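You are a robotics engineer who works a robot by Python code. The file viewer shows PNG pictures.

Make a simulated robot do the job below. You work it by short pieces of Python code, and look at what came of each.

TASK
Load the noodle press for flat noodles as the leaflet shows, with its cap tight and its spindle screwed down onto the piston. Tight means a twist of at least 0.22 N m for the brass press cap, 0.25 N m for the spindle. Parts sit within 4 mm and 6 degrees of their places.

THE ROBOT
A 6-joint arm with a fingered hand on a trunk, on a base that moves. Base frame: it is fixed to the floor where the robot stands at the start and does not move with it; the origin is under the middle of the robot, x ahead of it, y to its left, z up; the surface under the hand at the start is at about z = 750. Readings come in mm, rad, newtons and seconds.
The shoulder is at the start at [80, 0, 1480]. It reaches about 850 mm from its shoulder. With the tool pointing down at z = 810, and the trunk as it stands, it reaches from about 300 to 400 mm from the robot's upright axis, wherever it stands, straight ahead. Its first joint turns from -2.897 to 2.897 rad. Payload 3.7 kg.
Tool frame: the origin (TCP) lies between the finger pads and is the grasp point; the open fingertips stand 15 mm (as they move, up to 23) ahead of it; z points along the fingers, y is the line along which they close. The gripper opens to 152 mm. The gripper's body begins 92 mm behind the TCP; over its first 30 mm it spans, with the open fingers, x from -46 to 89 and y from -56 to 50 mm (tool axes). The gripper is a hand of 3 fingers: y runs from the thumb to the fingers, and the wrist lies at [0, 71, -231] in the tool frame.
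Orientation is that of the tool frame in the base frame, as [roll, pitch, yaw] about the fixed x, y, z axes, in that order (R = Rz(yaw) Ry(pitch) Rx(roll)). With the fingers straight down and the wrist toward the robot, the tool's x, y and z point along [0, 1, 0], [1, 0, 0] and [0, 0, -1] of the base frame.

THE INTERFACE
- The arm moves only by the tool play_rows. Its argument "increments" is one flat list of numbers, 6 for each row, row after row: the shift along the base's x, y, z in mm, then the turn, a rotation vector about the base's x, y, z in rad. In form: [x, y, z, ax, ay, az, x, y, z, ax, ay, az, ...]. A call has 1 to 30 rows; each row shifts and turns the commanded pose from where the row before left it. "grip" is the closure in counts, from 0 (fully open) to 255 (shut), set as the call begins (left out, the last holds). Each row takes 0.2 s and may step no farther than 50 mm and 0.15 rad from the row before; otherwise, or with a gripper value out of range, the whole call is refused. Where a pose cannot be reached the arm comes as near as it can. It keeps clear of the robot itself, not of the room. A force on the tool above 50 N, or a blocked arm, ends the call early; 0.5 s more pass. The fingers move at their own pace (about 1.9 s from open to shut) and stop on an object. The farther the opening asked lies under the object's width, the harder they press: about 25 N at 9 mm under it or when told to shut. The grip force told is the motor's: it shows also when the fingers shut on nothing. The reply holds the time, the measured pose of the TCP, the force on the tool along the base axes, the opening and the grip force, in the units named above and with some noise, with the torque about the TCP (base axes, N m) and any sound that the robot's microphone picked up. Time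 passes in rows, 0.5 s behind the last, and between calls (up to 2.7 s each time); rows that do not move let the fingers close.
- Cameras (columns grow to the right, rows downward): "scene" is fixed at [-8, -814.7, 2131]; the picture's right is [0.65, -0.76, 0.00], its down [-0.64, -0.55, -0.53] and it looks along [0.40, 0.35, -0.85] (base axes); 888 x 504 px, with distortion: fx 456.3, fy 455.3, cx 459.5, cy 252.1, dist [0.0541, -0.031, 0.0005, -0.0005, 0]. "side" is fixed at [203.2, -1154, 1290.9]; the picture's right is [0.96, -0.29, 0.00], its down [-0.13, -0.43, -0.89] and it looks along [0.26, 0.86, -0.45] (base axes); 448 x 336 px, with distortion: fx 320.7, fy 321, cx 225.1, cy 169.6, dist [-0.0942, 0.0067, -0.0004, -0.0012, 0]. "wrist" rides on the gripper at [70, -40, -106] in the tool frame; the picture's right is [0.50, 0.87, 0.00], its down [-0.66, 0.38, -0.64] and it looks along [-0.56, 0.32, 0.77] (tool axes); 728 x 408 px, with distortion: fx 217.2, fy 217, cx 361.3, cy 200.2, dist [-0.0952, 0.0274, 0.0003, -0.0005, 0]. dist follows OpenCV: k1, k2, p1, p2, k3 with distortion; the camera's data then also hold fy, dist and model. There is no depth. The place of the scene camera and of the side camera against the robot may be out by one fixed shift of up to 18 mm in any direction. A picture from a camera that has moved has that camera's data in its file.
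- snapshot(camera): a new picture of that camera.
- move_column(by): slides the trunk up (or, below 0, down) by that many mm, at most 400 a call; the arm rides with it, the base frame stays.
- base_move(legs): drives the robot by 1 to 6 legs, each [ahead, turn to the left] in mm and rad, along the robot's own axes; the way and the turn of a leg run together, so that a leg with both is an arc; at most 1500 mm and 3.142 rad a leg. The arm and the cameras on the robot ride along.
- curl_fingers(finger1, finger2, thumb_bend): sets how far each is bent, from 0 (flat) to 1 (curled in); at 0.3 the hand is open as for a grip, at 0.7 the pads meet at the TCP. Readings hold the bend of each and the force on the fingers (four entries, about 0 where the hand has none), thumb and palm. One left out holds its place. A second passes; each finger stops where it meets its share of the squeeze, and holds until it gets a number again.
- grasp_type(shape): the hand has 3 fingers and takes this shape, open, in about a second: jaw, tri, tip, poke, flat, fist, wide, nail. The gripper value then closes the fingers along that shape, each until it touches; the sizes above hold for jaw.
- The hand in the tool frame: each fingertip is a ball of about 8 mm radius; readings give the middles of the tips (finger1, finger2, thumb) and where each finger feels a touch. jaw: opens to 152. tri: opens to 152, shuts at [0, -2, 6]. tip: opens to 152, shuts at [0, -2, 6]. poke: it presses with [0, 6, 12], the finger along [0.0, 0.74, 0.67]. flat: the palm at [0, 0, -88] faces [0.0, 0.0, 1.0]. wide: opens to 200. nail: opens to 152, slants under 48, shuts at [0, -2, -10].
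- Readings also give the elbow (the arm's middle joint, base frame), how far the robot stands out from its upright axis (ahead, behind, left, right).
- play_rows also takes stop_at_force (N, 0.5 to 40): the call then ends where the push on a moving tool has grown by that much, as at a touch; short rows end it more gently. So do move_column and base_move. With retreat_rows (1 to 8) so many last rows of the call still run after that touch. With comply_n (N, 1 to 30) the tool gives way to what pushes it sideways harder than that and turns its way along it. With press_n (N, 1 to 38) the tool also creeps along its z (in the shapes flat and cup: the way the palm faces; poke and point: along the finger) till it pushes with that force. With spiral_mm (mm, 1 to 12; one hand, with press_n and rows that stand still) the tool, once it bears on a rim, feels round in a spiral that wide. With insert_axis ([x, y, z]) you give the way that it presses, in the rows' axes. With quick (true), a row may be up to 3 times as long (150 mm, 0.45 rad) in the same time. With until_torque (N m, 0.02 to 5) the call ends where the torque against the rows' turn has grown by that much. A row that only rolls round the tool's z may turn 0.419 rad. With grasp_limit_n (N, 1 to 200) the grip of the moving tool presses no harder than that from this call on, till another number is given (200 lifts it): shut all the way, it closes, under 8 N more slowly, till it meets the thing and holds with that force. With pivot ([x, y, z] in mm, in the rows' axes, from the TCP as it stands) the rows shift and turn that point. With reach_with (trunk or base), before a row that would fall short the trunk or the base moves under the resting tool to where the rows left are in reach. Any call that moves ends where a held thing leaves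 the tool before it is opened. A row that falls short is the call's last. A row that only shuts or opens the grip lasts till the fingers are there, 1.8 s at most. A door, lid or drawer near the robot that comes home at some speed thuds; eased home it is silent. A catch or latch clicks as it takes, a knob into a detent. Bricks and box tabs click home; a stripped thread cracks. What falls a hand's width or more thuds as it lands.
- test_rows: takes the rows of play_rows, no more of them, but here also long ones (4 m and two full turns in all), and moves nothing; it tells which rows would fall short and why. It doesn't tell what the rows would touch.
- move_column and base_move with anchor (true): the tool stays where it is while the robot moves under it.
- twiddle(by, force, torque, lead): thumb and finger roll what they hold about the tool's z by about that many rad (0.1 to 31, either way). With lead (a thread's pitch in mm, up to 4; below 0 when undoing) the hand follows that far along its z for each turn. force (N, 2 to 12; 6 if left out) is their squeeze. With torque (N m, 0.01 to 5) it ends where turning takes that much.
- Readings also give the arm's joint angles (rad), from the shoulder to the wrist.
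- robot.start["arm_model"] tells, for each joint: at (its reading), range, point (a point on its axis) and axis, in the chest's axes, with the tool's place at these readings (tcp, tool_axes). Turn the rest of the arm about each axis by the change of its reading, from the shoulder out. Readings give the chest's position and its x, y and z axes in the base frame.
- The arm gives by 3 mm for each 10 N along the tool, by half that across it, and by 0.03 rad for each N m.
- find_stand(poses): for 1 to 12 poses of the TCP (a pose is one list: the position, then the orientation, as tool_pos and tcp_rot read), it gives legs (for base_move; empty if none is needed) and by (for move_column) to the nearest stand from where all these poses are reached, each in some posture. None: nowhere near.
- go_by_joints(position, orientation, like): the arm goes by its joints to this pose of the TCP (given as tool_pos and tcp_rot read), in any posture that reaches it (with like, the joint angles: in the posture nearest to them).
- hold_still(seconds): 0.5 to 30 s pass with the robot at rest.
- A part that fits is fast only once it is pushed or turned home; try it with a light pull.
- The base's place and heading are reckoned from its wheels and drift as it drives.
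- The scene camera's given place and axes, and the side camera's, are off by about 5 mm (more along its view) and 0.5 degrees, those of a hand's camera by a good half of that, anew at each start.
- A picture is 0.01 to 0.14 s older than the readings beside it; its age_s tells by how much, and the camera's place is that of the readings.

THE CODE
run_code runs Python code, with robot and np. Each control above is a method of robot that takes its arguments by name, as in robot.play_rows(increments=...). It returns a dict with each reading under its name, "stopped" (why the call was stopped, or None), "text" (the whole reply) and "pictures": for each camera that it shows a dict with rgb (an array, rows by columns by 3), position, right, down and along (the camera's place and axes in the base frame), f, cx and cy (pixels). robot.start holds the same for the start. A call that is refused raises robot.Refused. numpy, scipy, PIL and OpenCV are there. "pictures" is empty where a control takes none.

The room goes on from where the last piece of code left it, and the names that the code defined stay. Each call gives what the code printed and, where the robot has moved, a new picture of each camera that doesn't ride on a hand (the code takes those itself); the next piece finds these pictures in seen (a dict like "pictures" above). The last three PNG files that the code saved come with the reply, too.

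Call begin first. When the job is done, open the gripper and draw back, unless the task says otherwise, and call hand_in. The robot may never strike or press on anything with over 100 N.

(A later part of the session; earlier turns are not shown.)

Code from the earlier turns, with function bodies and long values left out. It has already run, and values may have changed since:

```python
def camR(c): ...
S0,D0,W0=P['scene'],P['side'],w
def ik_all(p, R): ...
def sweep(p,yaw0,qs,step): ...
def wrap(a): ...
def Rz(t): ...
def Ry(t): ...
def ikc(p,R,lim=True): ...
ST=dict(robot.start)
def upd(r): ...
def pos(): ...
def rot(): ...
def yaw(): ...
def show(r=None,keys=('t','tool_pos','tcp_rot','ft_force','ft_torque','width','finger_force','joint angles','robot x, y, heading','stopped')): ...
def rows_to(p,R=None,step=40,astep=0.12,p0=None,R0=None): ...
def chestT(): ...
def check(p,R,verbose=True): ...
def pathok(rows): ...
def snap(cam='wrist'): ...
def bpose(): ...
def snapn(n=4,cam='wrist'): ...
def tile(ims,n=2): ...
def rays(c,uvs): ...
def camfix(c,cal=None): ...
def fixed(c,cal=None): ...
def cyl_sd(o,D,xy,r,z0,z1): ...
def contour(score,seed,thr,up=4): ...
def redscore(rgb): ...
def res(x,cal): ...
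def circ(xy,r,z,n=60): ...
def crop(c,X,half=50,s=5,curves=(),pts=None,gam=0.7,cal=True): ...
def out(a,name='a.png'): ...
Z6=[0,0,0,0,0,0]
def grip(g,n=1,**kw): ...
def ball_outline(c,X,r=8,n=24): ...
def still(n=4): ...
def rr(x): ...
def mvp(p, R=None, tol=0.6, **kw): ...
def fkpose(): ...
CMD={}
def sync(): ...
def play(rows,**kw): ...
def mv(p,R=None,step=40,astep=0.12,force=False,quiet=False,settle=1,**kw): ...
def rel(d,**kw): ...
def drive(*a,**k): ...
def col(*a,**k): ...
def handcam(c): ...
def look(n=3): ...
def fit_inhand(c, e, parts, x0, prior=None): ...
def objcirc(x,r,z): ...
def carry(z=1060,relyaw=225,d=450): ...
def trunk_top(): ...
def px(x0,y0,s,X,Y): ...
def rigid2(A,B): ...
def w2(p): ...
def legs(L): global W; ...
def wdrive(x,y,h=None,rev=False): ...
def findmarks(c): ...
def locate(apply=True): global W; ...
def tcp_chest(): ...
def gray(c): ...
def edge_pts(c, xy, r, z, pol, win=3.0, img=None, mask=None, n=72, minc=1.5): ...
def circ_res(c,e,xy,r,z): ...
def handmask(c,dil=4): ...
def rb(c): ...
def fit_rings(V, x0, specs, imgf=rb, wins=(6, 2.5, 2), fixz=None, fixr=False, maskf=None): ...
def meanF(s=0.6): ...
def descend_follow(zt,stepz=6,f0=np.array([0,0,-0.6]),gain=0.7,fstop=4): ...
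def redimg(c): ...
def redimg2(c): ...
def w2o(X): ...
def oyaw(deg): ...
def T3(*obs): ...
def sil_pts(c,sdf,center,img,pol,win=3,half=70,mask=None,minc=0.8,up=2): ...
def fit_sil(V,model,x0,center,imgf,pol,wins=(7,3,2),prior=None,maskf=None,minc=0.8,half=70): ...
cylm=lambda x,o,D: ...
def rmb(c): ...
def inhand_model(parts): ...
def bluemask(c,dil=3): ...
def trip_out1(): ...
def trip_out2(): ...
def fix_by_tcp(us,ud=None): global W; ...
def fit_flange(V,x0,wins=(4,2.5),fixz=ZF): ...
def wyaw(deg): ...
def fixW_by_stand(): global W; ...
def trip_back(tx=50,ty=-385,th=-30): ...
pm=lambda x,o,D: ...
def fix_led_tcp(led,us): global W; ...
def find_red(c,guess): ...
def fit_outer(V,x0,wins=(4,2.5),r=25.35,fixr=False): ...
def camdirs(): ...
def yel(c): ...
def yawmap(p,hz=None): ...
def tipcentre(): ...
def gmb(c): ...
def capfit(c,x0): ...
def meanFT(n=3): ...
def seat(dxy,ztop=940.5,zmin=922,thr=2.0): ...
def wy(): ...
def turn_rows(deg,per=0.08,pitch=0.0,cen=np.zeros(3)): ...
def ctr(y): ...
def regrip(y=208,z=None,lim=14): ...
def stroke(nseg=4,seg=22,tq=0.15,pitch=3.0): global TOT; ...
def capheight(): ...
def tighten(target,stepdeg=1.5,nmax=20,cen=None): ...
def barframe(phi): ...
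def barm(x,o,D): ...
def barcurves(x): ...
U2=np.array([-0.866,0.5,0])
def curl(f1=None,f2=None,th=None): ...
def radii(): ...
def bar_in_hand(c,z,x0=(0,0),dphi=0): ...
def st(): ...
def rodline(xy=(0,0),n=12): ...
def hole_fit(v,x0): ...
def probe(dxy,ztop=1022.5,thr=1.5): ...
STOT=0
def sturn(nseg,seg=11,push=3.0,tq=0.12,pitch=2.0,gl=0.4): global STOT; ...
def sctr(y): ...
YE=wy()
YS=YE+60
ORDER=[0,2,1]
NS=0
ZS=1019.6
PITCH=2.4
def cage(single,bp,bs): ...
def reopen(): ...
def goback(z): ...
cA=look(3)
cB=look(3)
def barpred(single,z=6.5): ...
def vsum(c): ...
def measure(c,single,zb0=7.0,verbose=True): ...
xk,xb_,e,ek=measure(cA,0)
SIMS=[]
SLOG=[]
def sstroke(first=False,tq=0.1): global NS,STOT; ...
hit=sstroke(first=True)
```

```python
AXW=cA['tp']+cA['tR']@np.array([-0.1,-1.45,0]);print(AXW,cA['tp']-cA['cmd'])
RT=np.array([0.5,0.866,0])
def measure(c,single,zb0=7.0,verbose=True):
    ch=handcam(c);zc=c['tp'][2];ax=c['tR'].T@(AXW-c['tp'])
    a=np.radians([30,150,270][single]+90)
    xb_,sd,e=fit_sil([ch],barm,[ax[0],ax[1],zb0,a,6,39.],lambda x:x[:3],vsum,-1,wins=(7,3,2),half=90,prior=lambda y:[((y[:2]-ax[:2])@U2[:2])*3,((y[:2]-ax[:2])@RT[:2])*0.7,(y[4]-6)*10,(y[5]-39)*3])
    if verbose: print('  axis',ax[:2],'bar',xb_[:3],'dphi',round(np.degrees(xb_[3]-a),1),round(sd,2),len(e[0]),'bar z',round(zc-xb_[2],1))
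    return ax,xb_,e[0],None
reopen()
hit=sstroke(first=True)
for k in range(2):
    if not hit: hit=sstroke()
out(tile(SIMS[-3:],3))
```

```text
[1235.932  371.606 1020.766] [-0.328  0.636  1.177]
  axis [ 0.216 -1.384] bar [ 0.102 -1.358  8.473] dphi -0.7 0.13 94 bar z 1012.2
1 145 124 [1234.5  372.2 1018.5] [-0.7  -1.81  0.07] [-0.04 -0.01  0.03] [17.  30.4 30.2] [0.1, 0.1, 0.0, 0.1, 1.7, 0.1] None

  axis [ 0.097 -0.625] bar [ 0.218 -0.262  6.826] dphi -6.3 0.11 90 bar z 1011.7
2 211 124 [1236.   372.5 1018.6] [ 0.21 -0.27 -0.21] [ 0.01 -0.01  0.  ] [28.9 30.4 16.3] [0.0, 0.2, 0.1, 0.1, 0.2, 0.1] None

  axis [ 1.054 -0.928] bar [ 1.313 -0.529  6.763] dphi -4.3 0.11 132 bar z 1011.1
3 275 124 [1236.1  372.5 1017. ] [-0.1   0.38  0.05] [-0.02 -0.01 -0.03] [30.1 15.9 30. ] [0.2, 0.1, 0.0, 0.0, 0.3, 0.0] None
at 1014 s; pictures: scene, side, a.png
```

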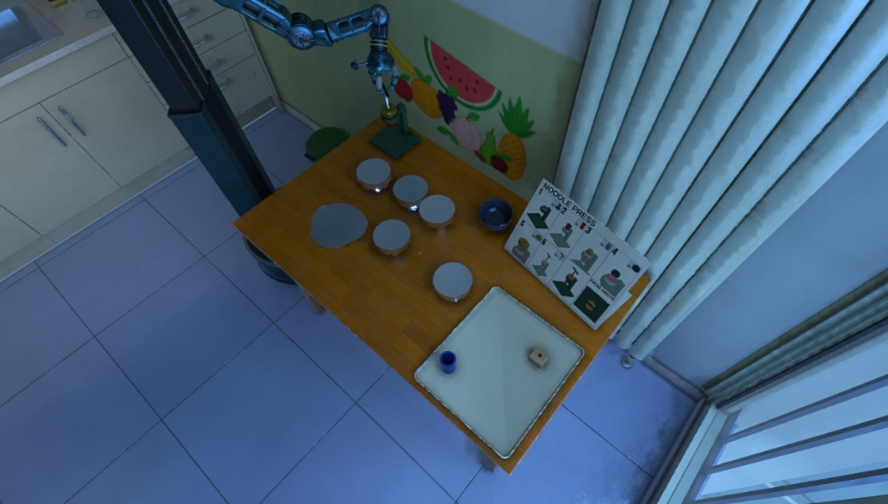

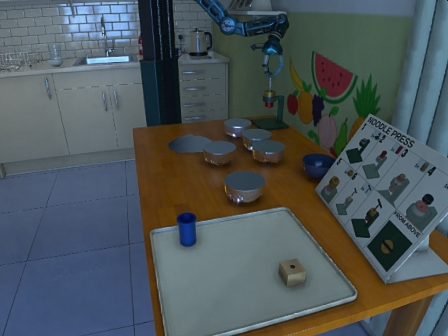

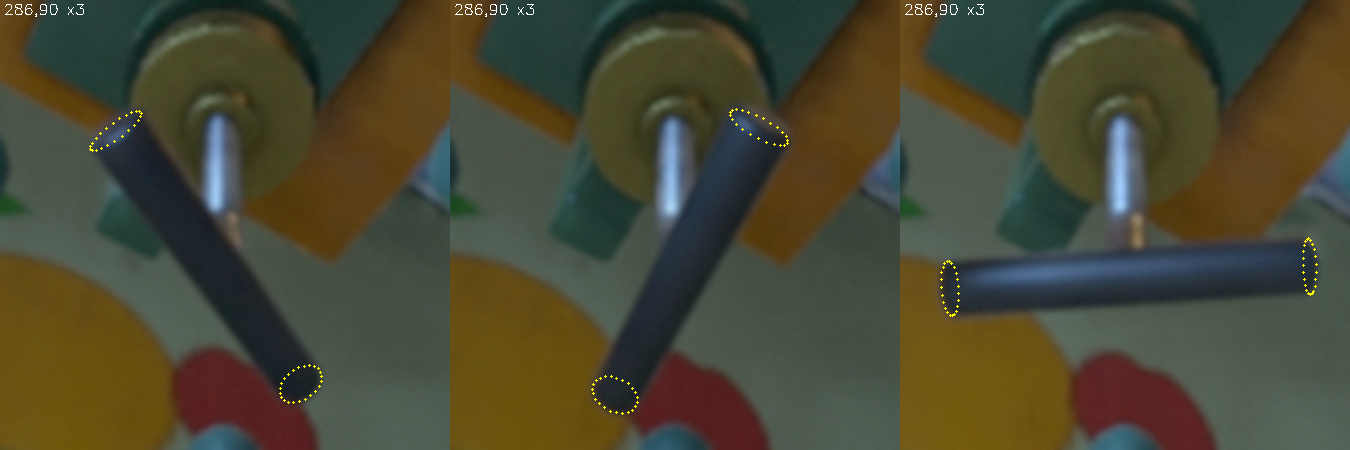

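```python
for k in range(12):
    if not hit: hit=sstroke()
out(tile(SIMS[-3:],3))
```

```text
axis [ 1.275 -1.283] bar [ 1.319 -1.133  8.485] dphi -0.9 0.12 96 bar z 1009.1
4 336 124 [1236.3  370.3 1015.8] [-0.82 -2.25  0.1 ] [-0.04  0.01  0.08] [16.3 29.7 26.3] [0.0, 0.0, 0.1, 0.1, 2.3, 0.1] None

  axis [ 0.404 -0.469] bar [ 0.3   -0.629  7.811] dphi -2.6 0.13 88 bar z 1007.8
CMD off [-3.34  -4.297 -4.586]
5 399 124 [1237.   372.9 1016.1] [ 0.78  0.24 -0.14] [0. 0. 0.] [29.4 28.4 17.1] [0.0, 1.2, 0.0, 0.0, 0.4, 0.0] None

  axis [ 1.585 -1.567] bar [ 1.698 -1.456  6.838] dphi -6.0 0.14 131 bar z 1009.3
6 465 124 [1235.7  372.2 1016. ] [-0.89  0.29 -0.03] [-0.02  0.06 -0.03] [31.  16.  28.6] [0.2, 0.1, 0.0, 0.0, 1.4, 0.0] None

  axis [ 2.117 -0.76 ] bar [ 1.983 -0.867  7.649] dphi -0.7 0.14 98 bar z 1007.9
7 525 124 [1237.1  371.5 1014. ] [-0.64 -1.66  0.33] [-0.01 -0.02  0.02] [16.2 29.1 30.2] [0.1, 0.0, 0.0, 0.1, 1.9, 0.0] None

  axis [ 0.436 -1.303] bar [ 0.169 -1.611  6.216] dphi -4.6 0.1 92 bar z 1008.0
8 590 124 [1237.6  371.3 1014.4] [ 0.15  0.13 -0.42] [-0.02 -0.03  0.01] [29.  31.9 16.2] [0.0, 0.0, 0.0, 0.1, 0.1, 0.1] None

  axis [ 1.369 -0.381] bar [ 1.712 -0.049  8.285] dphi -4.8 0.14 127 bar z 1006.6
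9 596 182 [1236.2  370.7 1012.4] [-0.84 -1.94 -0.33] [ 0.01 -0.03 -0.06] [29.1 17.1 28.3] [0.0, 0.0, 0.0, 0.1, 2.0, 0.0] stopped in row 4: the held thing left the tool; the commanded pose is now the measured one

   !! stopped in row 4: the held thing left the tool; the commanded pose is now the measured one
at 1076 s; pictures: scene, side, a.png
```

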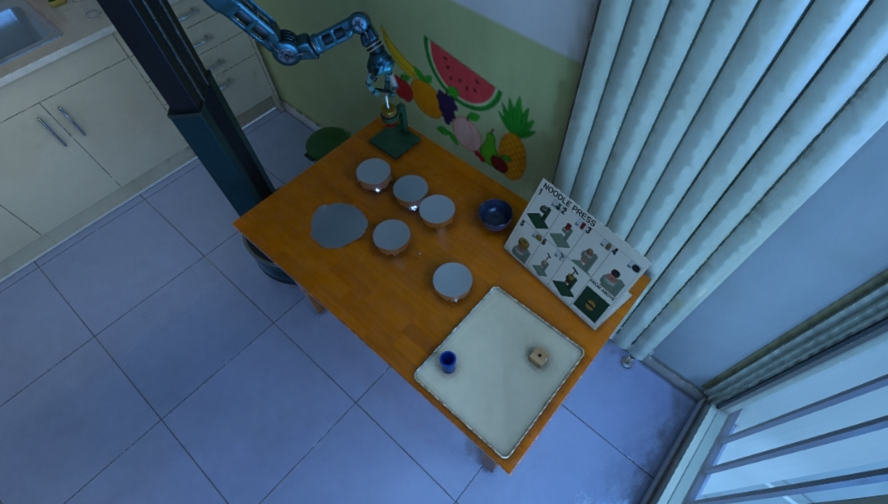

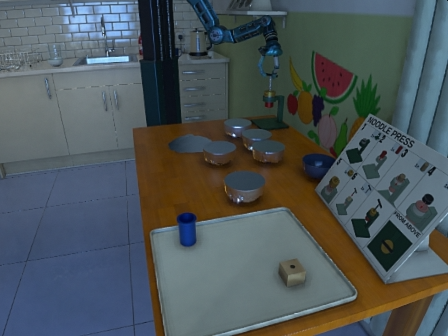

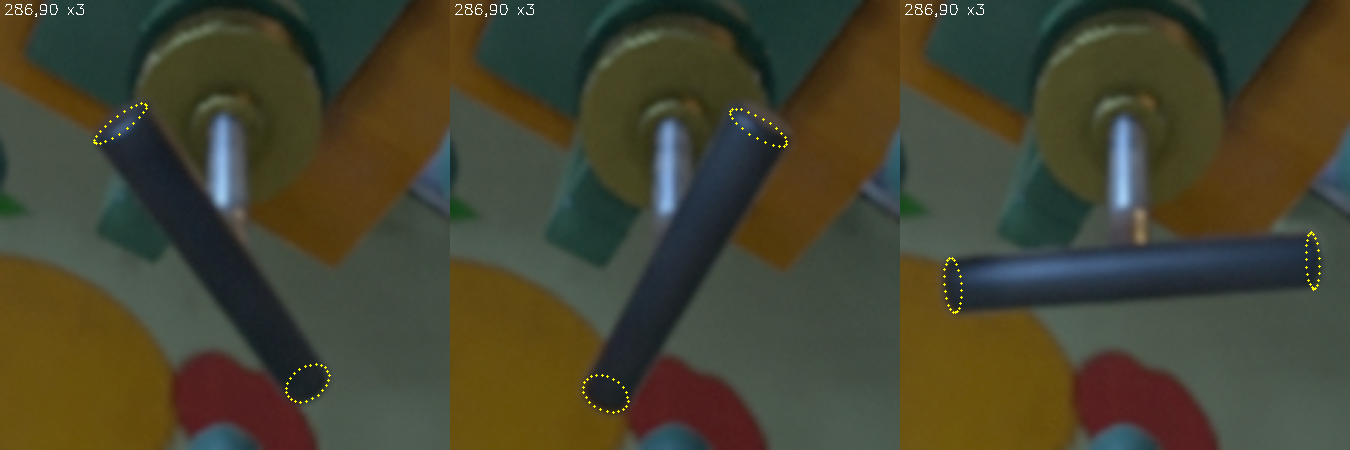

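```python
c=look(2);im0=crop(handcam(c),(361,165),half=75,s=3,curves=barpred(1))
def finish_stroke(tq=0.1):
    global STOT
    for k in range(5):
        y0=wy()
        if y0-YE<1: break
        rows=turn_rows(YE-y0,pitch=PITCH,per=0.06);dc=(sctr(YE)-sctr(y0))/len(rows)
        for row in rows: row[0]+=dc[0];row[1]+=dc[1]
        assert pathok(rows) is None
        r=play(rows+[Z6],until_torque=tq);STOT+=y0-wy()
        if not(r['stopped'] and 'left the tool' in r['stopped']): break
    F,T=meanFT(1);print(NS,round(STOT),round(wy()),pos(),F,T,radii(),ST['finger forces'],r['stopped'])
    return bool(r['stopped']) or T[2]>0.12
def sstroke(first=False,tq=0.1):
    global NS
    single=ORDER[NS%3]
    if not first:
        reopen();z=CMD['p'][2]
        mv([*(CMD['p'][:2]+sctr(YS)-sctr(YE)),z],wyaw(YS),quiet=True,astep=0.12,settle=2);sync()
    c=look(2);xk,xb_,e,ek=measure(c,single)
    SIMS.append(crop(handcam(c),(361,165),half=75,s=3,curves=barcurves(xb_)))
    dphi=xb_[3]-np.radians([30,150,270][single]+90)
    assert abs(np.degrees(dphi))<10 and np.linalg.norm(xb_[:2])<5 and abs(xb_[2]-6.3)<5 and len(e)>40,'check'
    SLOG.append((NS,c['tp'][2]-xb_[2],xb_[2]))
    d=CMD['R']@np.array([xb_[0],xb_[1],xb_[2]-6.3])*0.8
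    mv(CMD['p']+d,Rz(-dphi)@CMD['R'],quiet=True)
    cage(single,0.595,0.66);NS+=1
    return finish_stroke(tq)
hit=finish_stroke()
for k in range(9):
    if not hit: hit=sstroke()
out(tile([im0]+SIMS[-2:],3))
```

```text
9 655 124 [1236.4  372.8 1011.7] [-0.47  0.56 -0.38] [0. 0. 0.] [28.2 17.1 29.2] [0.9, 0.1, 0.0, 0.1, 0.0, 0.0] None
  axis [ 1.439 -0.815] bar [ 1.644 -0.232  3.808] dphi -1.4 0.13 97 bar z 1007.5
10 716 124 [1235.7  372.7 1013.4] [-0.66 -2.28  1.29] [-0.02 -0.01  0.06] [16.3 29.9 29.9] [0.1, 0.0, 0.0, 0.0, 1.9, 0.0] None
  axis [ 0.627 -3.072] bar [ 0.986 -2.26   5.719] dphi -3.1 0.09 91 bar z 1008.3
11 779 124 [1235.4  373.3 1015.7] [ 1.24  0.5  -0.27] [ 0.   -0.01  0.01] [30.3 29.5 16. ] [0.0, 0.1, 0.0, 0.0, 0.0, 0.0] None
  axis [ 1.066 -0.785] bar [ 1.319 -0.278  7.194] dphi -3.4 0.14 127 bar z 1006.5
12 842 124 [1235.   372.3 1012.6] [-1.32  1.3  -0.06] [0.03 0.03 0.04] [28.6 15.6 28.8] [0.5, 0.0, 0.1, 0.1, 0.0, 0.0] None
  axis [ 0.661 -1.192] bar [ 0.536 -1.19   7.495] dphi -1.0 0.15 95 bar z 1006.4
13 904 124 [1235.5  371.8 1013.1] [-0.44 -2.15  1.02] [-0.03  0.03  0.04] [16.1 30.1 29.8] [0.0, 0.1, 0.0, 0.0, 1.8, 0.0] None
  axis [ 1.559 -1.474] bar [ 1.759 -1.117  7.554] dphi -4.5 0.07 83 bar z 1004.5
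14 968 124 [1235.8  373.3 1011.7] [ 0.44  0.06 -0.04] [0.   0.   0.02] [29.2 31.6 16. ] [0.0, 0.3, 0.0, 0.0, 0.0, 0.1] None
  axis [ 2.005 -1.837] bar [ 2.088 -1.462  4.812] dphi -4.3 0.13 130 bar z 1006.3
15 1032 124 [1235.2  373.3 1012.6] [-0.35  0.06  0.02] [0.   0.02 0.03] [30.5 15.2 29.1] [0.0, 0.1, 0.0, 0.0, 0.0, 0.0] None
  axis [ 0.336 -0.844] bar [ 0.251 -0.77   9.266] dphi -0.7 0.15 94 bar z 1003.8
16 1093 124 [1235.2  371.9 1010.2] [-0.73 -2.18  0.21] [-0.01 -0.01  0.03] [15.8 30.4 29.9] [0.2, 0.0, 0.1, 0.0, 1.7, 0.0] None
  axis [ 1.454 -0.925] bar [ 1.503 -0.83   6.845] dphi -6.1 0.1 89 bar z 1003.4
17 1159 124 [1235.8  371.8 1010.1] [-0.51 -0.54  0.02] [-0.01  0.03  0.  ] [30.1 31.4 16. ] [0.1, 0.3, 0.0, 0.0, 0.0, 0.0] None
  axis [ 0.736 -1.804] bar [ 0.871 -1.427  6.667] dphi -3.4 0.12 127 bar z 1003.2
18 1223 124 [1235.7  371.8 1009.6] [-1.23  0.98 -0.36] [ 0.03  0.01 -0.02] [31.4 16.5 29.2] [0.1, 0.0, 0.1, 0.0, 1.2, 0.0] None
at 1177 s; pictures: scene, side, a.png
```

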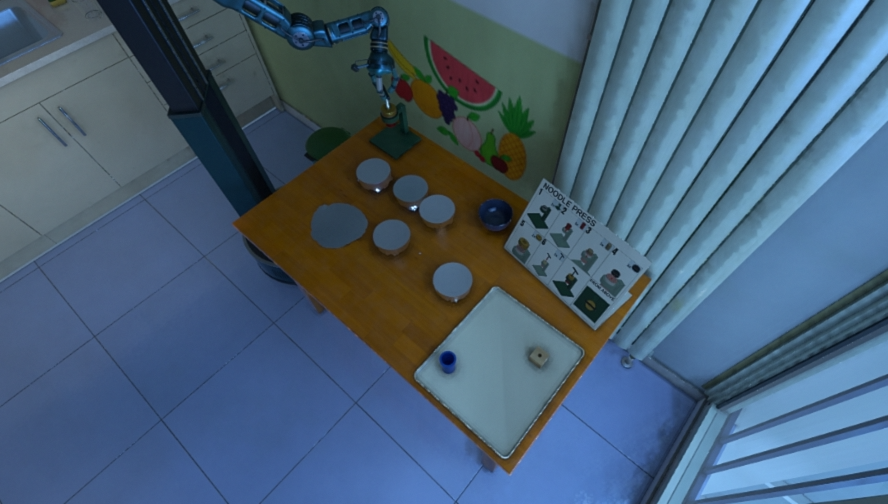

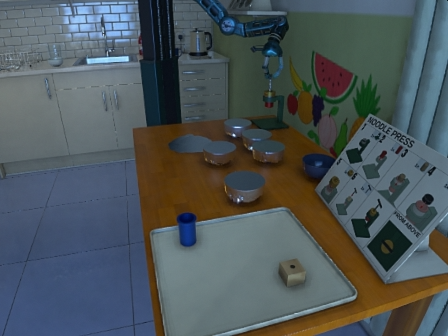

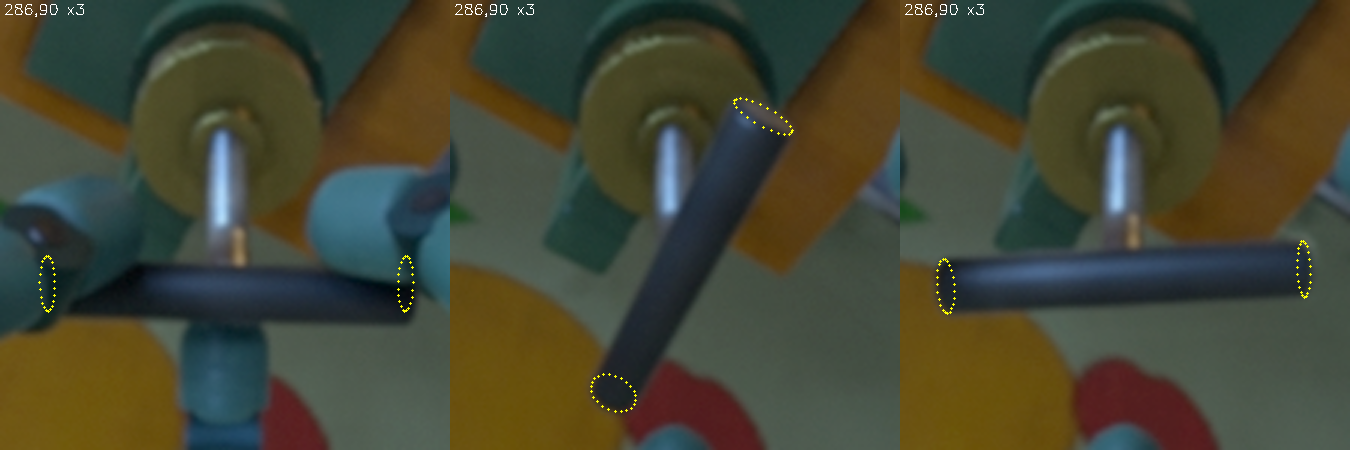

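```python
PITCH=3.0
for k in range(10):
    if not hit: hit=sstroke()
c=look(2)
out(tile(SIMS[-2:]+[crop(handcam(c),(361,165),half=75,s=3)],3))
```

```text
axis [ 0.595 -0.71 ] bar [ 0.408 -0.815  8.172] dphi -0.5 0.13 97 bar z 1001.5
19 1283 124 [1236.7  370.8 1006.7] [-0.53 -2.04 -0.29] [-0.03 -0.03  0.02] [15.6 29.1 27.9] [0.1, 0.0, 0.0, 0.1, 1.7, 0.0] None
  axis [ 2.407 -1.416] bar [ 2.551 -0.966  5.789] dphi -3.7 0.09 92 bar z 1002.8
20 1347 124 [1237.3  371.6 1007.1] [ 1.72  0.61 -0.36] [0.02 0.02 0.  ] [30.  28.2 15.8] [0.0, 1.1, 0.0, 0.1, 0.0, 0.1] None
  axis [ 1.876 -1.234] bar [ 2.003 -0.899  6.995] dphi -3.5 0.14 126 bar z 1002.0
21 1411 124 [1236.3  373.  1008.9] [-0.26  0.15  0.12] [-0.01 -0.02  0.01] [29.1 16.2 29.7] [0.2, 0.0, 0.0, 0.1, 0.0, 0.0] None
  axis [ 0.176 -0.907] bar [ 0.04  -1.102  7.346] dphi -2.0 0.13 92 bar z 1000.6
22 1473 124 [1236.   370.8 1006.6] [-0.74 -1.7  -0.03] [-0.01 -0.02  0.02] [16.2 30.5 29.4] [0.0, 0.0, 0.0, 0.1, 1.7, 0.0] None
  axis [ 1.474 -1.129] bar [ 1.864 -0.422  7.021] dphi -3.6 0.08 86 bar z 1000.9
23 1520 141 [1237.5  372.3 1007.6] [ 0.46  0.99 -0.16] [ 0.02 -0.08  0.1 ] [29.2 29.8 17. ] [0.0, 2.1, 0.0, 0.1, 0.1, 0.0] stopped in row 15: the torque grew by the amount asked; the commanded pose is now the measured one
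at 1230 s; pictures: scene, side, a.png
```

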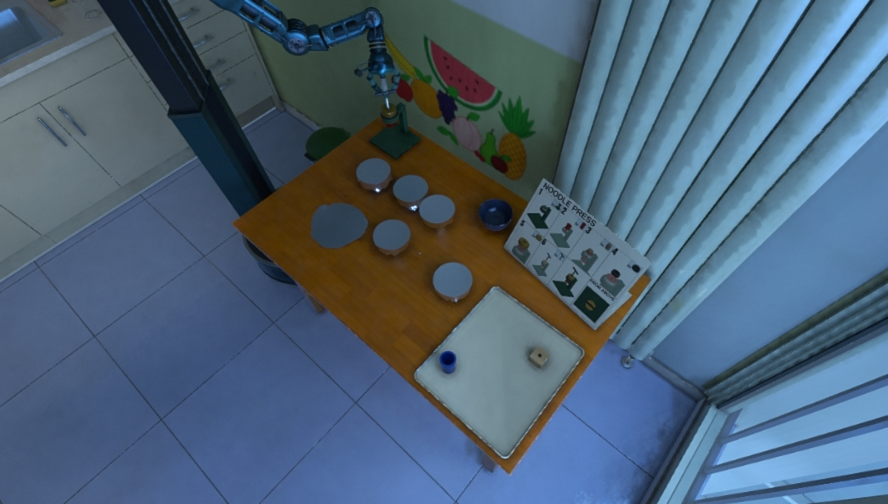

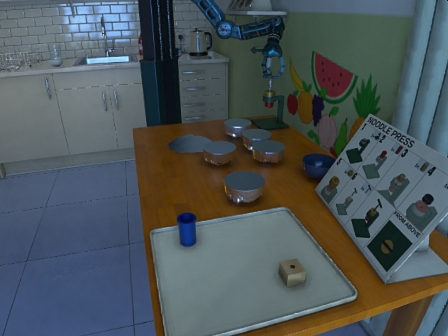

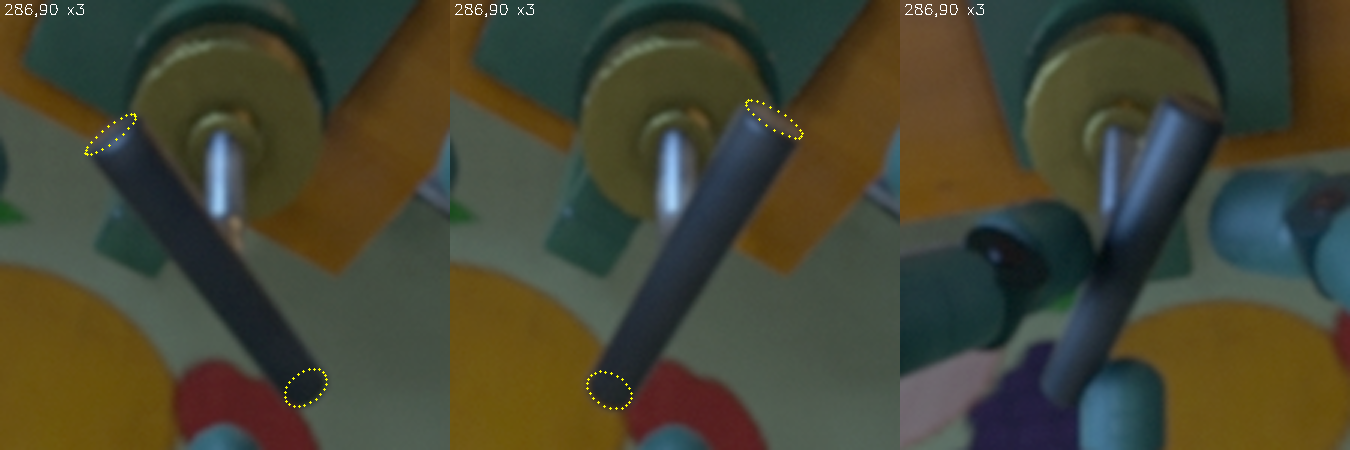

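```python
play([Z6],grasp_limit_n=36)
curl(0.597,0.597,0.68);st();curl(None,None,0.715);st()
def stighten(target,stepdeg=2.0,nmax=10,ymin=119):
    for k in range(nmax):
        F,T=meanFT(1)
        d=np.r_[np.clip(F[:2]*0.2,-0.8,0.8),np.clip(F[2]*0.2,-0.5,0.5)]
        if wy()-stepdeg<ymin: print('end of range');return None
        r=play([list(d)+[0,0,0]]+turn_rows(-stepdeg,per=0.015,pitch=PITCH)+[Z6])
        F,T=meanFT(4);print(round(wy(),1),round(np.degrees(yaw()),1),F,T,radii(),ST['finger forces'],r['stopped']);show(r,())
        if T[2]>=target or r['stopped']: return T[2]
cA=look(3)
stighten(0.36,nmax=6)
cB=look(3)
out(tile([crop(handcam(v),(361,165),half=90,s=4) for v in (cA,cB)],2))
```

```text
[0.59, 0.58, 0.7] [[25.1, 14.9, 6.6], [-25.8, 15.2, 9.5], [0.3, -11.8, 8.4]] [29.2 29.9 11.8] [0.0, 7.2, 0.1, 0.0, 9.2, 0.0] [None, [-26.6, 8.6, 10.3], [0.8, -6.3, 9.0]] [-1.3, -1.8, 3.8]
[0.59, 0.56, 0.69] [[25.9, 15.3, 6.1], [-31.5, 17.9, 4.8], [0.1, -7.7, 4.7]] [30.1 36.2  7.7] [3.1, 6.9, 0.1, 0.0, 17.6, 0.0] [[24.4, 8.5, 6.1], [-30.4, 11.5, 5.7], [-0.8, -2.6, 5.0]] [-4.7, -6.8, -0.6]
139.0 141.4 [-3.31  -3.598  0.72 ] [-0.028  0.05   0.13 ] [28.5 32.2  9.3] [0.7, 6.7, 0.0, 0.0, 13.1, 0.0] None

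137.0 139.7 [-3.013 -1.407  2.26 ] [-0.01  -0.015  0.105] [29.9 30.4  8.9] [3.0, 6.1, 0.0, 0.1, 11.3, 0.1] None

135.0 137.5 [-2.165 -1.797  2.67 ] [-0.02   0.007  0.085] [28.8 31.5  8.1] [3.6, 6.2, 0.0, 0.0, 13.0, 0.0] None

133.0 136.0 [-1.942 -1.935  3.558] [-0.073 -0.045  0.188] [29.8 31.5  8.6] [2.0, 8.8, 0.1, 0.1, 11.8, 0.0] None

131.0 133.8 [-0.922 -1.212  3.265] [-0.05  -0.045  0.153] [29.1 31.5  8.2] [1.4, 7.6, 0.1, 0.0, 8.5, 0.0] None

129.0 131.8 [-2.275  1.165  0.515] [ 0.01  -0.01   0.237] [29.1 31.5  8.2] [0.7, 7.5, 0.0, 0.0, 8.1, 0.0] None
at 1257 s; pictures: scene, side, a.png
```

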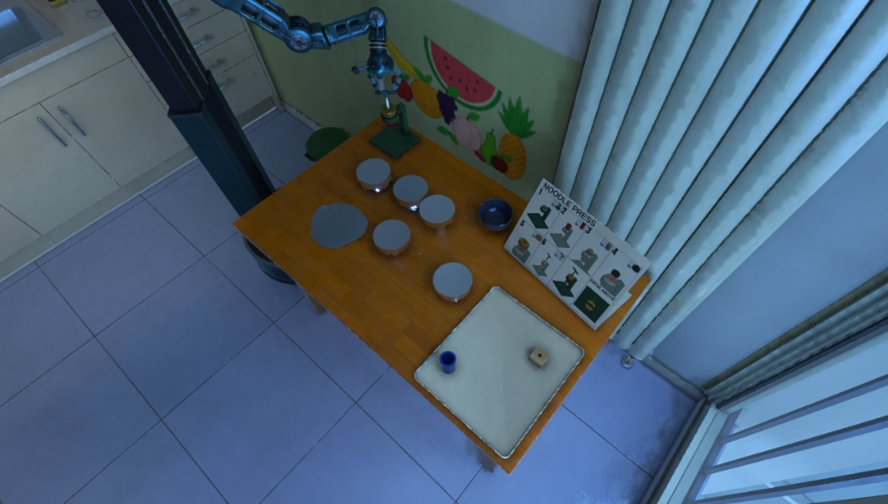

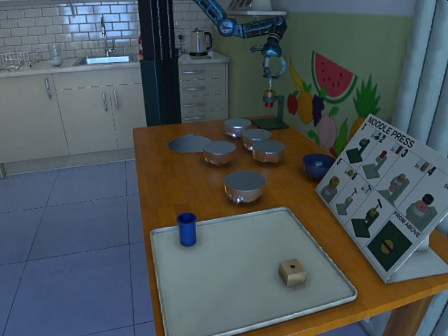

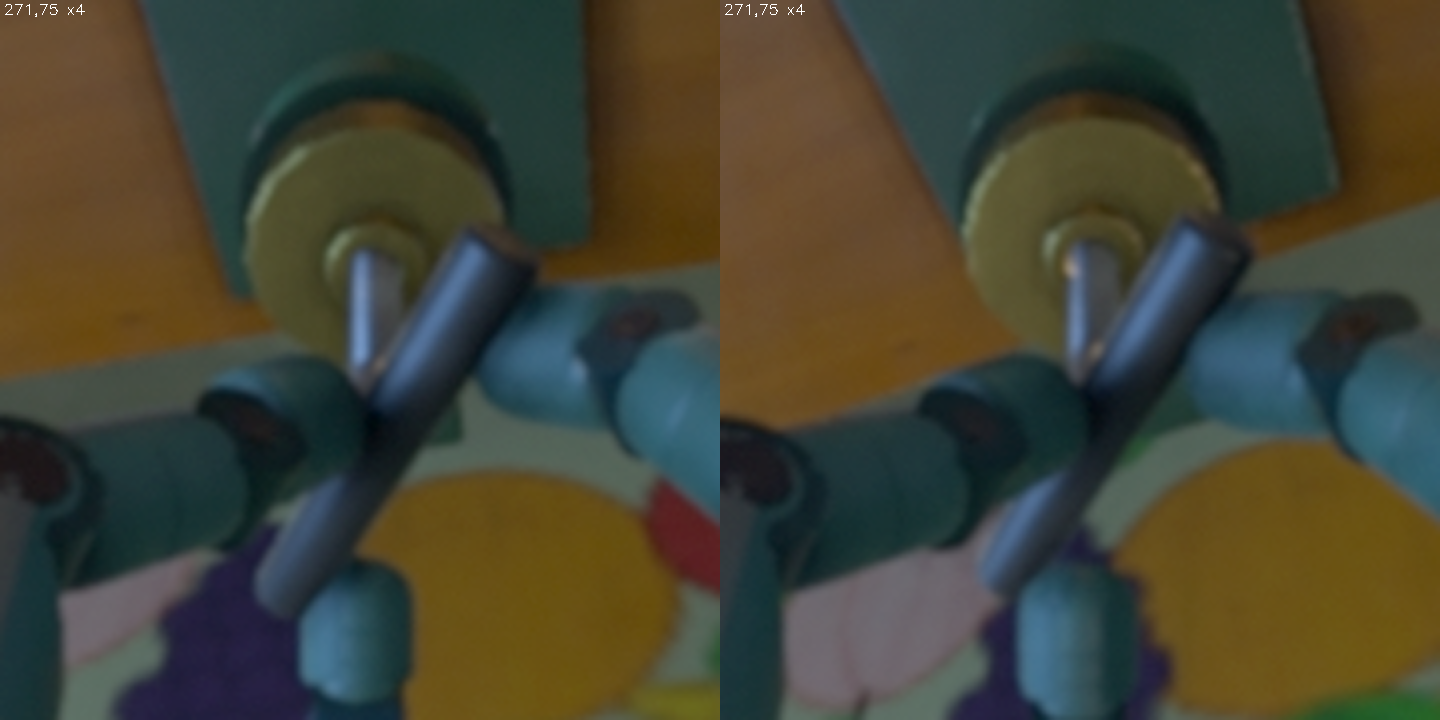

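```python
stighten(0.35,stepdeg=1.5,nmax=6);st()
cB=look(3);Sn=snapn(4,'scene')
out(tile([crop(S0,(396,128),half=38,s=7,cal=False),crop(Sn,(396,128),half=38,s=7,cal=False),crop(handcam(cB),(361,165),half=133,s=2)],3))
```

```text
127.5 130.2 [-1.02  -0.062  2.633] [-0.045 -0.03   0.215] [29.1 31.5  8.2] [0.7, 7.3, 0.0, 0.0, 7.8, 0.0] None

125.8 128.5 [-1.567 -2.183  5.002] [-0.01  -0.018 -0.035] [29.2 29.2  6.6] [0.0, 2.3, 0.0, 0.0, 1.1, 0.0] None

124.5 126.7 [-0.53  -0.455  0.37 ] [0.003 0.01  0.04 ] [28.6 28.7  6.1] [0.0, 0.0, 0.1, 0.0, 1.5, 0.1] stopped in row 4: the held thing left the tool; the commanded pose is now the measured one

   !! stopped in row 4: the held thing left the tool; the commanded pose is now the measured one
[0.59, 0.62, 0.71] [[24.9, 14.1, 6.2], [-25.2, 13.8, -2.6], [0.4, -6.1, 5.3]] [28.6 28.7  6.1] [0.0, 0.0, 0.1, 0.0, 1.5, 0.1] [None, None, [0.8, -1.1, 9.4]] [-1.6, -0.9, 0.0]
at 1268 s; pictures: scene, side, a.png
```

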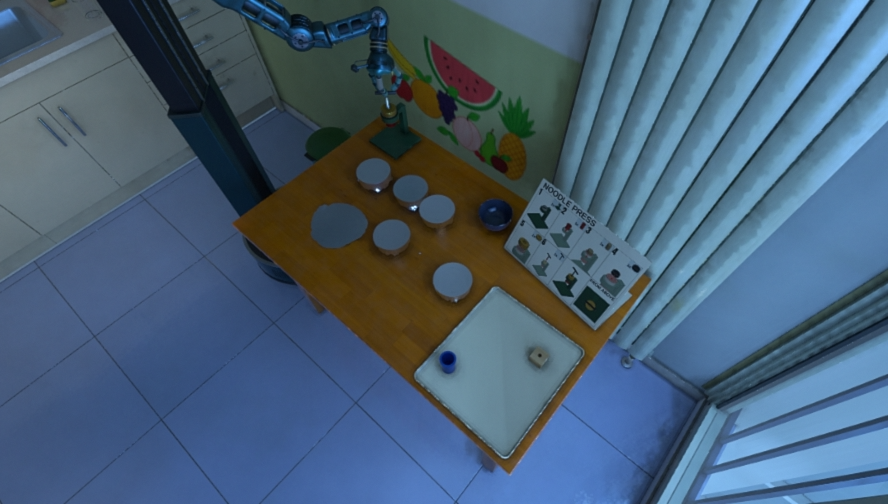

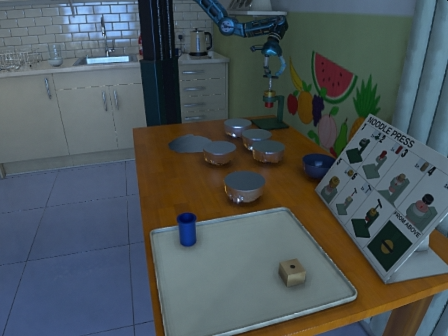

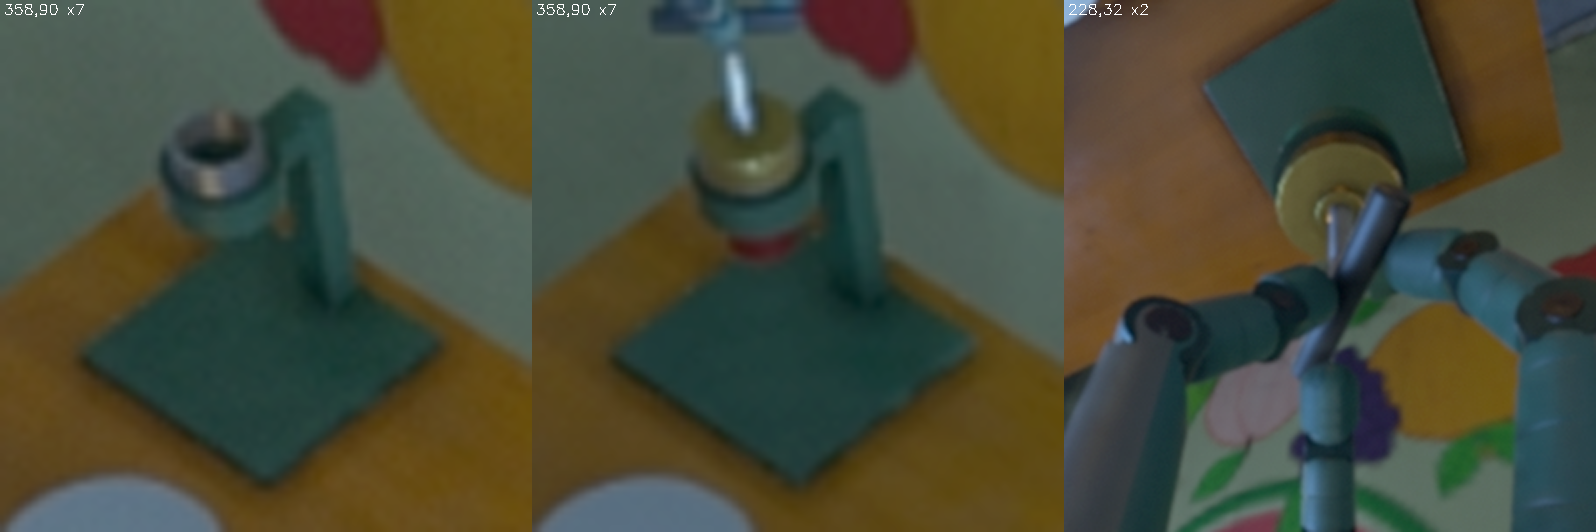

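```python
curl(0.52,0.52,0.55);st();reopen();sync()
mv([AXW[0],AXW[1],1010],wyaw(165),quiet=True,astep=0.08,settle=2);sync()
def measure_any(c,beta_deg,zw):
    ch=handcam(c);ax=c['tR'].T@(AXW-c['tp']);b=oyaw(beta_deg);v=c['tR'].T@[np.cos(b),np.sin(b),0];a=np.arctan2(v[1],v[0])
    xb_,sd,e=fit_sil([ch],barm,[ax[0],ax[1],c['tp'][2]-zw,a,6,39.],lambda x:x[:3],vsum,-1,wins=(8,5,3,2),half=90,prior=lambda y:[((y[:2]-ax[:2])@U2[:2])*3,((y[:2]-ax[:2])@RT[:2])*0.7,(y[4]-6)*10,(y[5]-39)*3])
    v=c['tR']@[np.cos(xb_[3]),np.sin(xb_[3]),0];beta=np.degrees(np.arctan2(v[1],v[0])-oyaw(0))%180
    print('bar in hand',xb_[:3],'world',c['tp']+c['tR']@xb_[:3],'beta',round(beta,1),round(sd,2),len(e[0]));return xb_,beta,e[0]
c=look(4);xb_,BETA,e=measure_any(c,137,1000.5)
out(crop(handcam(c),(361,165),half=85,s=5,pts=e,curves=barcurves(xb_)))
```

```text
[0.52, 0.51, 0.55] [[35.8, 20.3, 5.5], [-37.8, 22.0, 6.2], [-0.9, -36.7, 6.8]] [41.2 43.7 36.7] [0.1, 0.0, 0.1, 0.1, 0.0, 0.0] [None, None, [0.8, -1.1, 9.4]] [0.1, 0.6, 0.4]
bar in hand [0.408 1.495 8.527] world [1235.567  372.875 1002.498] beta 133.3 0.07 115
at 1273 s; pictures: scene, side, a.png
```

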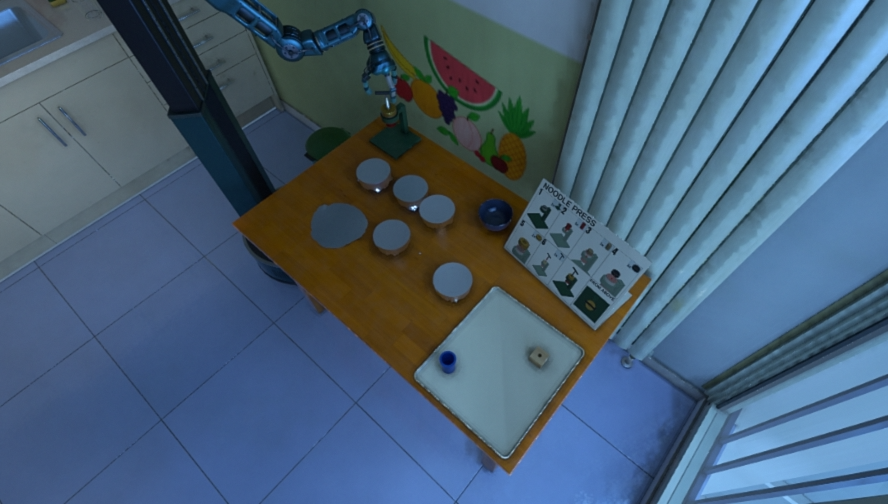

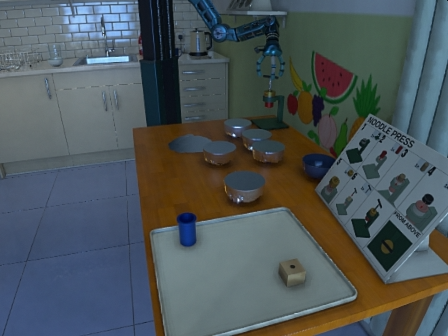

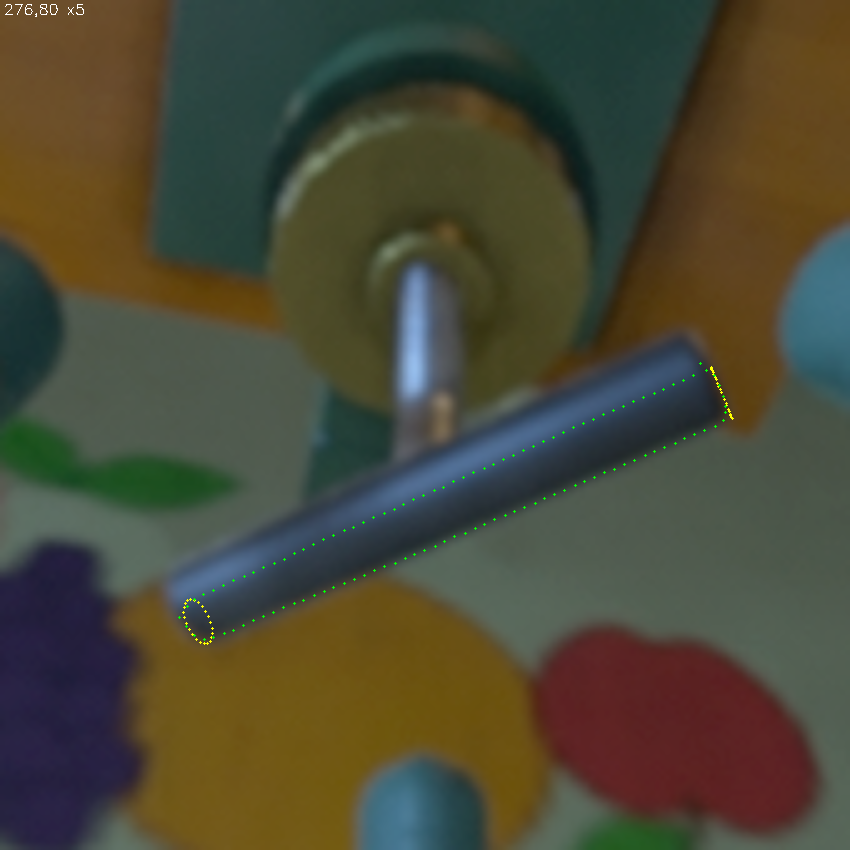

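```python
import inspect
print(pos(), wy(), CMD)
print({k:v for k,v in ST.items() if k not in ('pictures','text')})
c=robot.snapshot(camera='wrist')
from PIL import Image
Image.fromarray(c['pictures']['wrist']['rgb']).resize((1456,816),Image.LANCZOS).save('w.png')
```

```text
[1235.2  371.3 1011.6] 165.0166580780833 {'p': array([1235.669,  371.429, 1010.883]), 'R': array([[-0.976,  0.219,  0.001],
       [ 0.219,  0.976, -0.001],
       [-0.001, -0.   , -1.   ]])}
{'stopped': None, 't': 1272.5, 'tool_pos': [1235.2, 371.3, 1011.6], 'tcp_rot': [3.142, 0.001, 2.921], 'ft_force': [0.6, -0.6, -1.6], 'ft_torque': [0.01, -0.01, -0.01], 'width': 84.8, 'finger_force': 0.1, 'shape': 'fingers', 'bend': [0.44, 0.44, 0.45], 'finger forces': [0.0, 0.0, 0.2, 0.1, 0.0, 0.1], 'fingertips': [[49.7, 28.6, 5.5], [-48.4, 27.8, 6.0], [0.0, -57.6, 6.0]], 'joint angles': [-0.087, 0.49, 0.0, 1.393, -0.648, -1.595, -2.037], 'elbow': [1032.0, 583.1, 1194.8], 'trunk travel left (down, up)': [-840.0, 0.0], 'robot x, y, heading': [806.4, 736.2, -0.663], 'stands out': [616.0, 268.0, 304.0, 304.0], 'chest position': [808.6, 733.8, 1478.2], 'chest axes': [[0.7906, -0.6124, 0.0001], [0.6124, 0.7906, 0.0], [-0.0001, 0.0, 1.0]], 'arm_model': {'at': [1.01299, 0.63722, 0.0, 1.04824, -0.64699, -2.0101, -1.19887], 'range': [[-2.86234, 2.86234], [-1.15192, 2.16421], [0.0, 0.0], [0.03491, 2.56563], [-2.86234, 2.86234], [-2.00713, 0.95993], [-3.00197, 3.00197]], 'point': [[80.0, 0.2, 98.3], [80.0, 0.2, 0.1], [112.2, -51.5, -82.2], [202.4, -196.0, -253.4], [248.6, -270.0, -278.6], [342.1, -420.0, -258.2], [297.2, -420.0, -311.9]], 'axis': [[0.0, -0.0001, -1.0], [-0.8484, -0.5294, 0.0001], [0.0, 0.0, 0.0], [-0.8484, -0.5294, 0.0001], [0.5259, -0.8428, 0.1146], [-0.7135, -0.3638, 0.5988], [-0.6427, -0.0006, -0.7661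]], 'slides': [False, False, False, False, False, False, False], 'tcp': [271.5, -420.1, -488.8], 'tool_axes': [[-0.0007, 1.0, -0.0002], [1.0, 0.0007, 0.0001], [0.0001, -0.0002, -1.0]]}, "joints allow a turn about the tool's z of": [0.873, -0.873], 'out of reach, approached as far as the arm can': 'row 1', 'mean force': [-0.04, 0.04, -0.03], 'touch': [None, None, [0.8, -1.1, 9.4]], 'stops so far': 2, 'stopped in leg 3': "the robot was blocked (the scanner: something stands in the base's way); the commanded pose is now the measured one", 'stopped in row 5': "the force on the tool changed by as much as was asked; the commanded pose now lies on the row's line, as far along as the tool got", 'stopped in leg 2': "the robot was blocked (the scanner: something stands in the base's way); the commanded pose is now the measured one", 'stopped in row 14': 'the torque grew by the amount asked; the commanded pose is now the measured one', 'stopped in row 4': 'the held thing left the tool; the commanded pose is now the measured one', 'stopped in row 15': 'the torque grew by the amount asked; the commanded pose is now the measured one'}
at 1273 s; pictures: w.png
```

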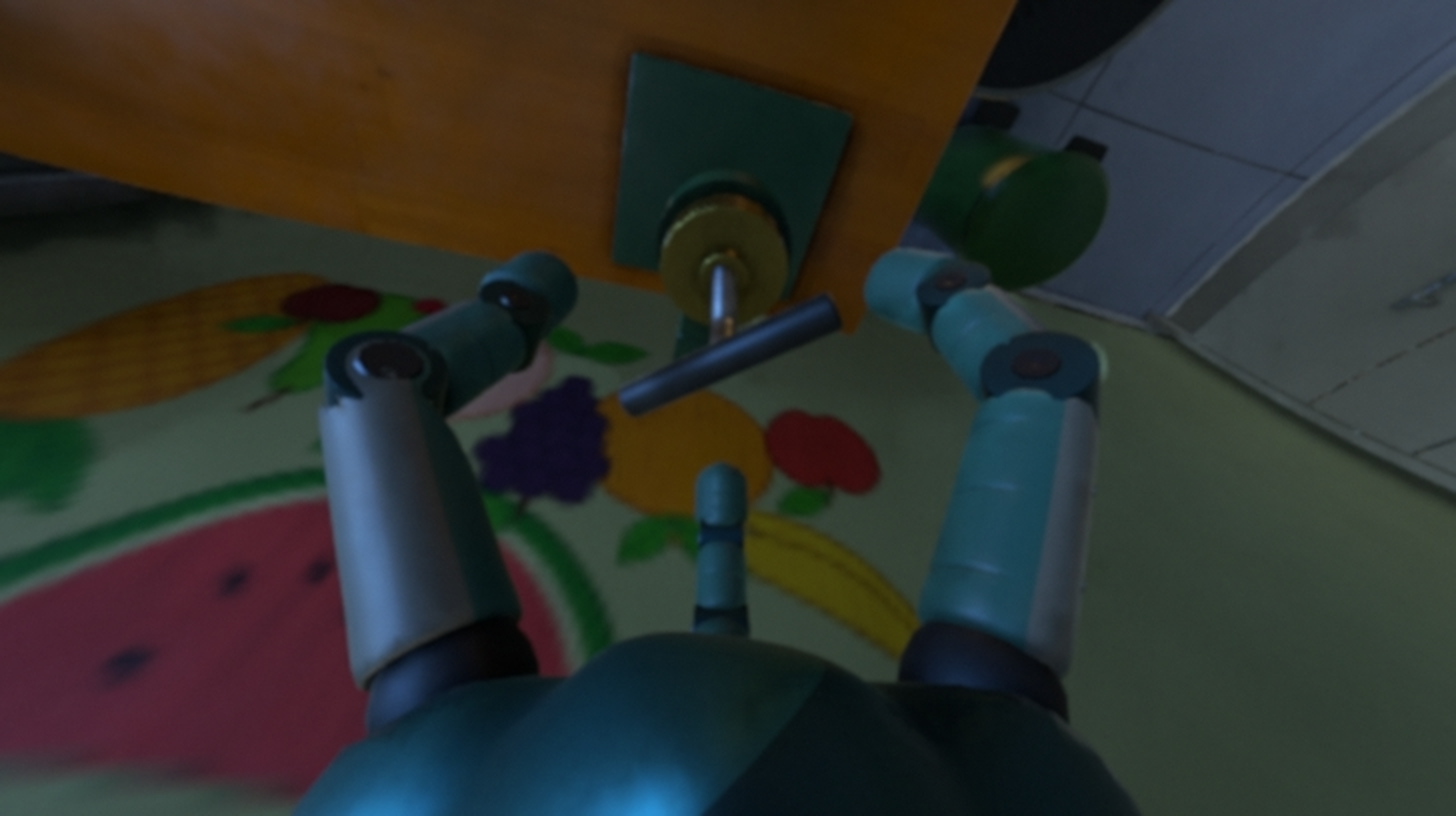

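```python
AX=np.array(AXW[:2]);print(AX)
mv(np.array([CMD['p'][0],CMD['p'][1],1028]),CMD['R'],step=8)
curl(0.545,0.545,0.44);st()
cen=np.array([0,19,0.])
R=wyaw(172)
p=np.r_[AX,1028]-R@cen
mv(p,R,step=8,astep=0.04,settle=3)
st()
c=look(4)
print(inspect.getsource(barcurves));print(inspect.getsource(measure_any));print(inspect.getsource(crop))
Image.fromarray(c['rgb'].astype(np.uint8)).resize((1456,816),Image.LANCZOS).save('w.png')
```

```text
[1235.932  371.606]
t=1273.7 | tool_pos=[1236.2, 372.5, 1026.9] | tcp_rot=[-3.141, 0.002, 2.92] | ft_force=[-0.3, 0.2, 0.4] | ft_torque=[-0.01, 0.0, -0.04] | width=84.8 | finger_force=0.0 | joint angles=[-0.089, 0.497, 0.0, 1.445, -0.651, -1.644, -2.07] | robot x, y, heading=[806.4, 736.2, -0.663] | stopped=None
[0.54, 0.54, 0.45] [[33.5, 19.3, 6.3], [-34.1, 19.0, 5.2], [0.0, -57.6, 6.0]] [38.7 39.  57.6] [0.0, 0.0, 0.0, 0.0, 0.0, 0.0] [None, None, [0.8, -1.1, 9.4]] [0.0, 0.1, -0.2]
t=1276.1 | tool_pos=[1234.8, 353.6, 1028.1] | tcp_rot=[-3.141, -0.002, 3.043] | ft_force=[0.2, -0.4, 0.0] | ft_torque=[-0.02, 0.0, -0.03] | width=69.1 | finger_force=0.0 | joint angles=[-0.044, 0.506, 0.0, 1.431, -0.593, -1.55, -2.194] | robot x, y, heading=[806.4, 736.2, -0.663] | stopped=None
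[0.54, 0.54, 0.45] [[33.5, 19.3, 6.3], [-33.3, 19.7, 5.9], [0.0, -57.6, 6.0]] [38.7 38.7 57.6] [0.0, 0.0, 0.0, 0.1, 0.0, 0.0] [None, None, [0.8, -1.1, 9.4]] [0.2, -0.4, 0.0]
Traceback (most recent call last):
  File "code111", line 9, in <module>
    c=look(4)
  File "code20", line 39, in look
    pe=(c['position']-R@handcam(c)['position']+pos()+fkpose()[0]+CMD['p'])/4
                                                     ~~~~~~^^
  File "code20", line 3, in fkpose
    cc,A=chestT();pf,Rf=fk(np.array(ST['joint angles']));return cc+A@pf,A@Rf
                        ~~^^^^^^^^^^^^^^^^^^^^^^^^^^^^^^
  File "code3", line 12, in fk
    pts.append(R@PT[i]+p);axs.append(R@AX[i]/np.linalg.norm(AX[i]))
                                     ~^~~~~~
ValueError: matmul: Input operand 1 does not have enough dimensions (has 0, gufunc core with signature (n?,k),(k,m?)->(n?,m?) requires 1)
at 1276 s; pictures: scene, side
```

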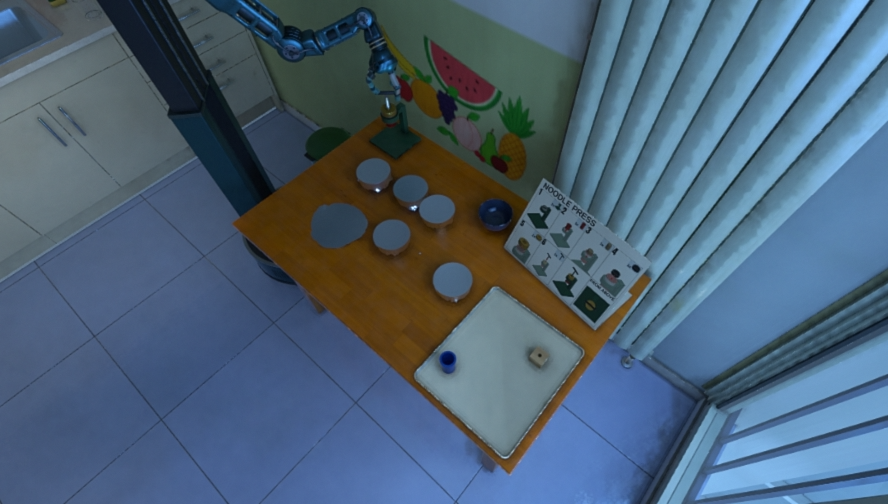

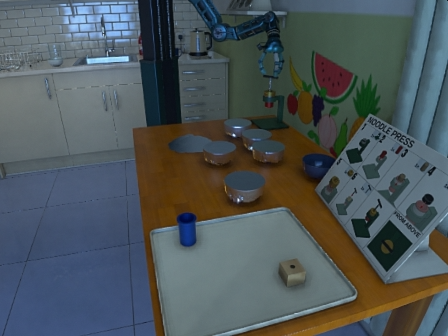

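```python
SPX=np.array(AXW[:2])
AX=np.array(robot.start['arm_model']['axis'],float)
print(fkpose()[0],pos(),CMD['p'])
c=look(4)
Image.fromarray(np.clip(c['rgb'],0,255).astype(np.uint8)).resize((1456,816),Image.LANCZOS).save('w.png')
```

```text
[1234.986  353.406 1027.097] [1234.8  353.6 1028.1] [1234.059  352.698 1028.   ]
at 1276 s; pictures: w.png
```

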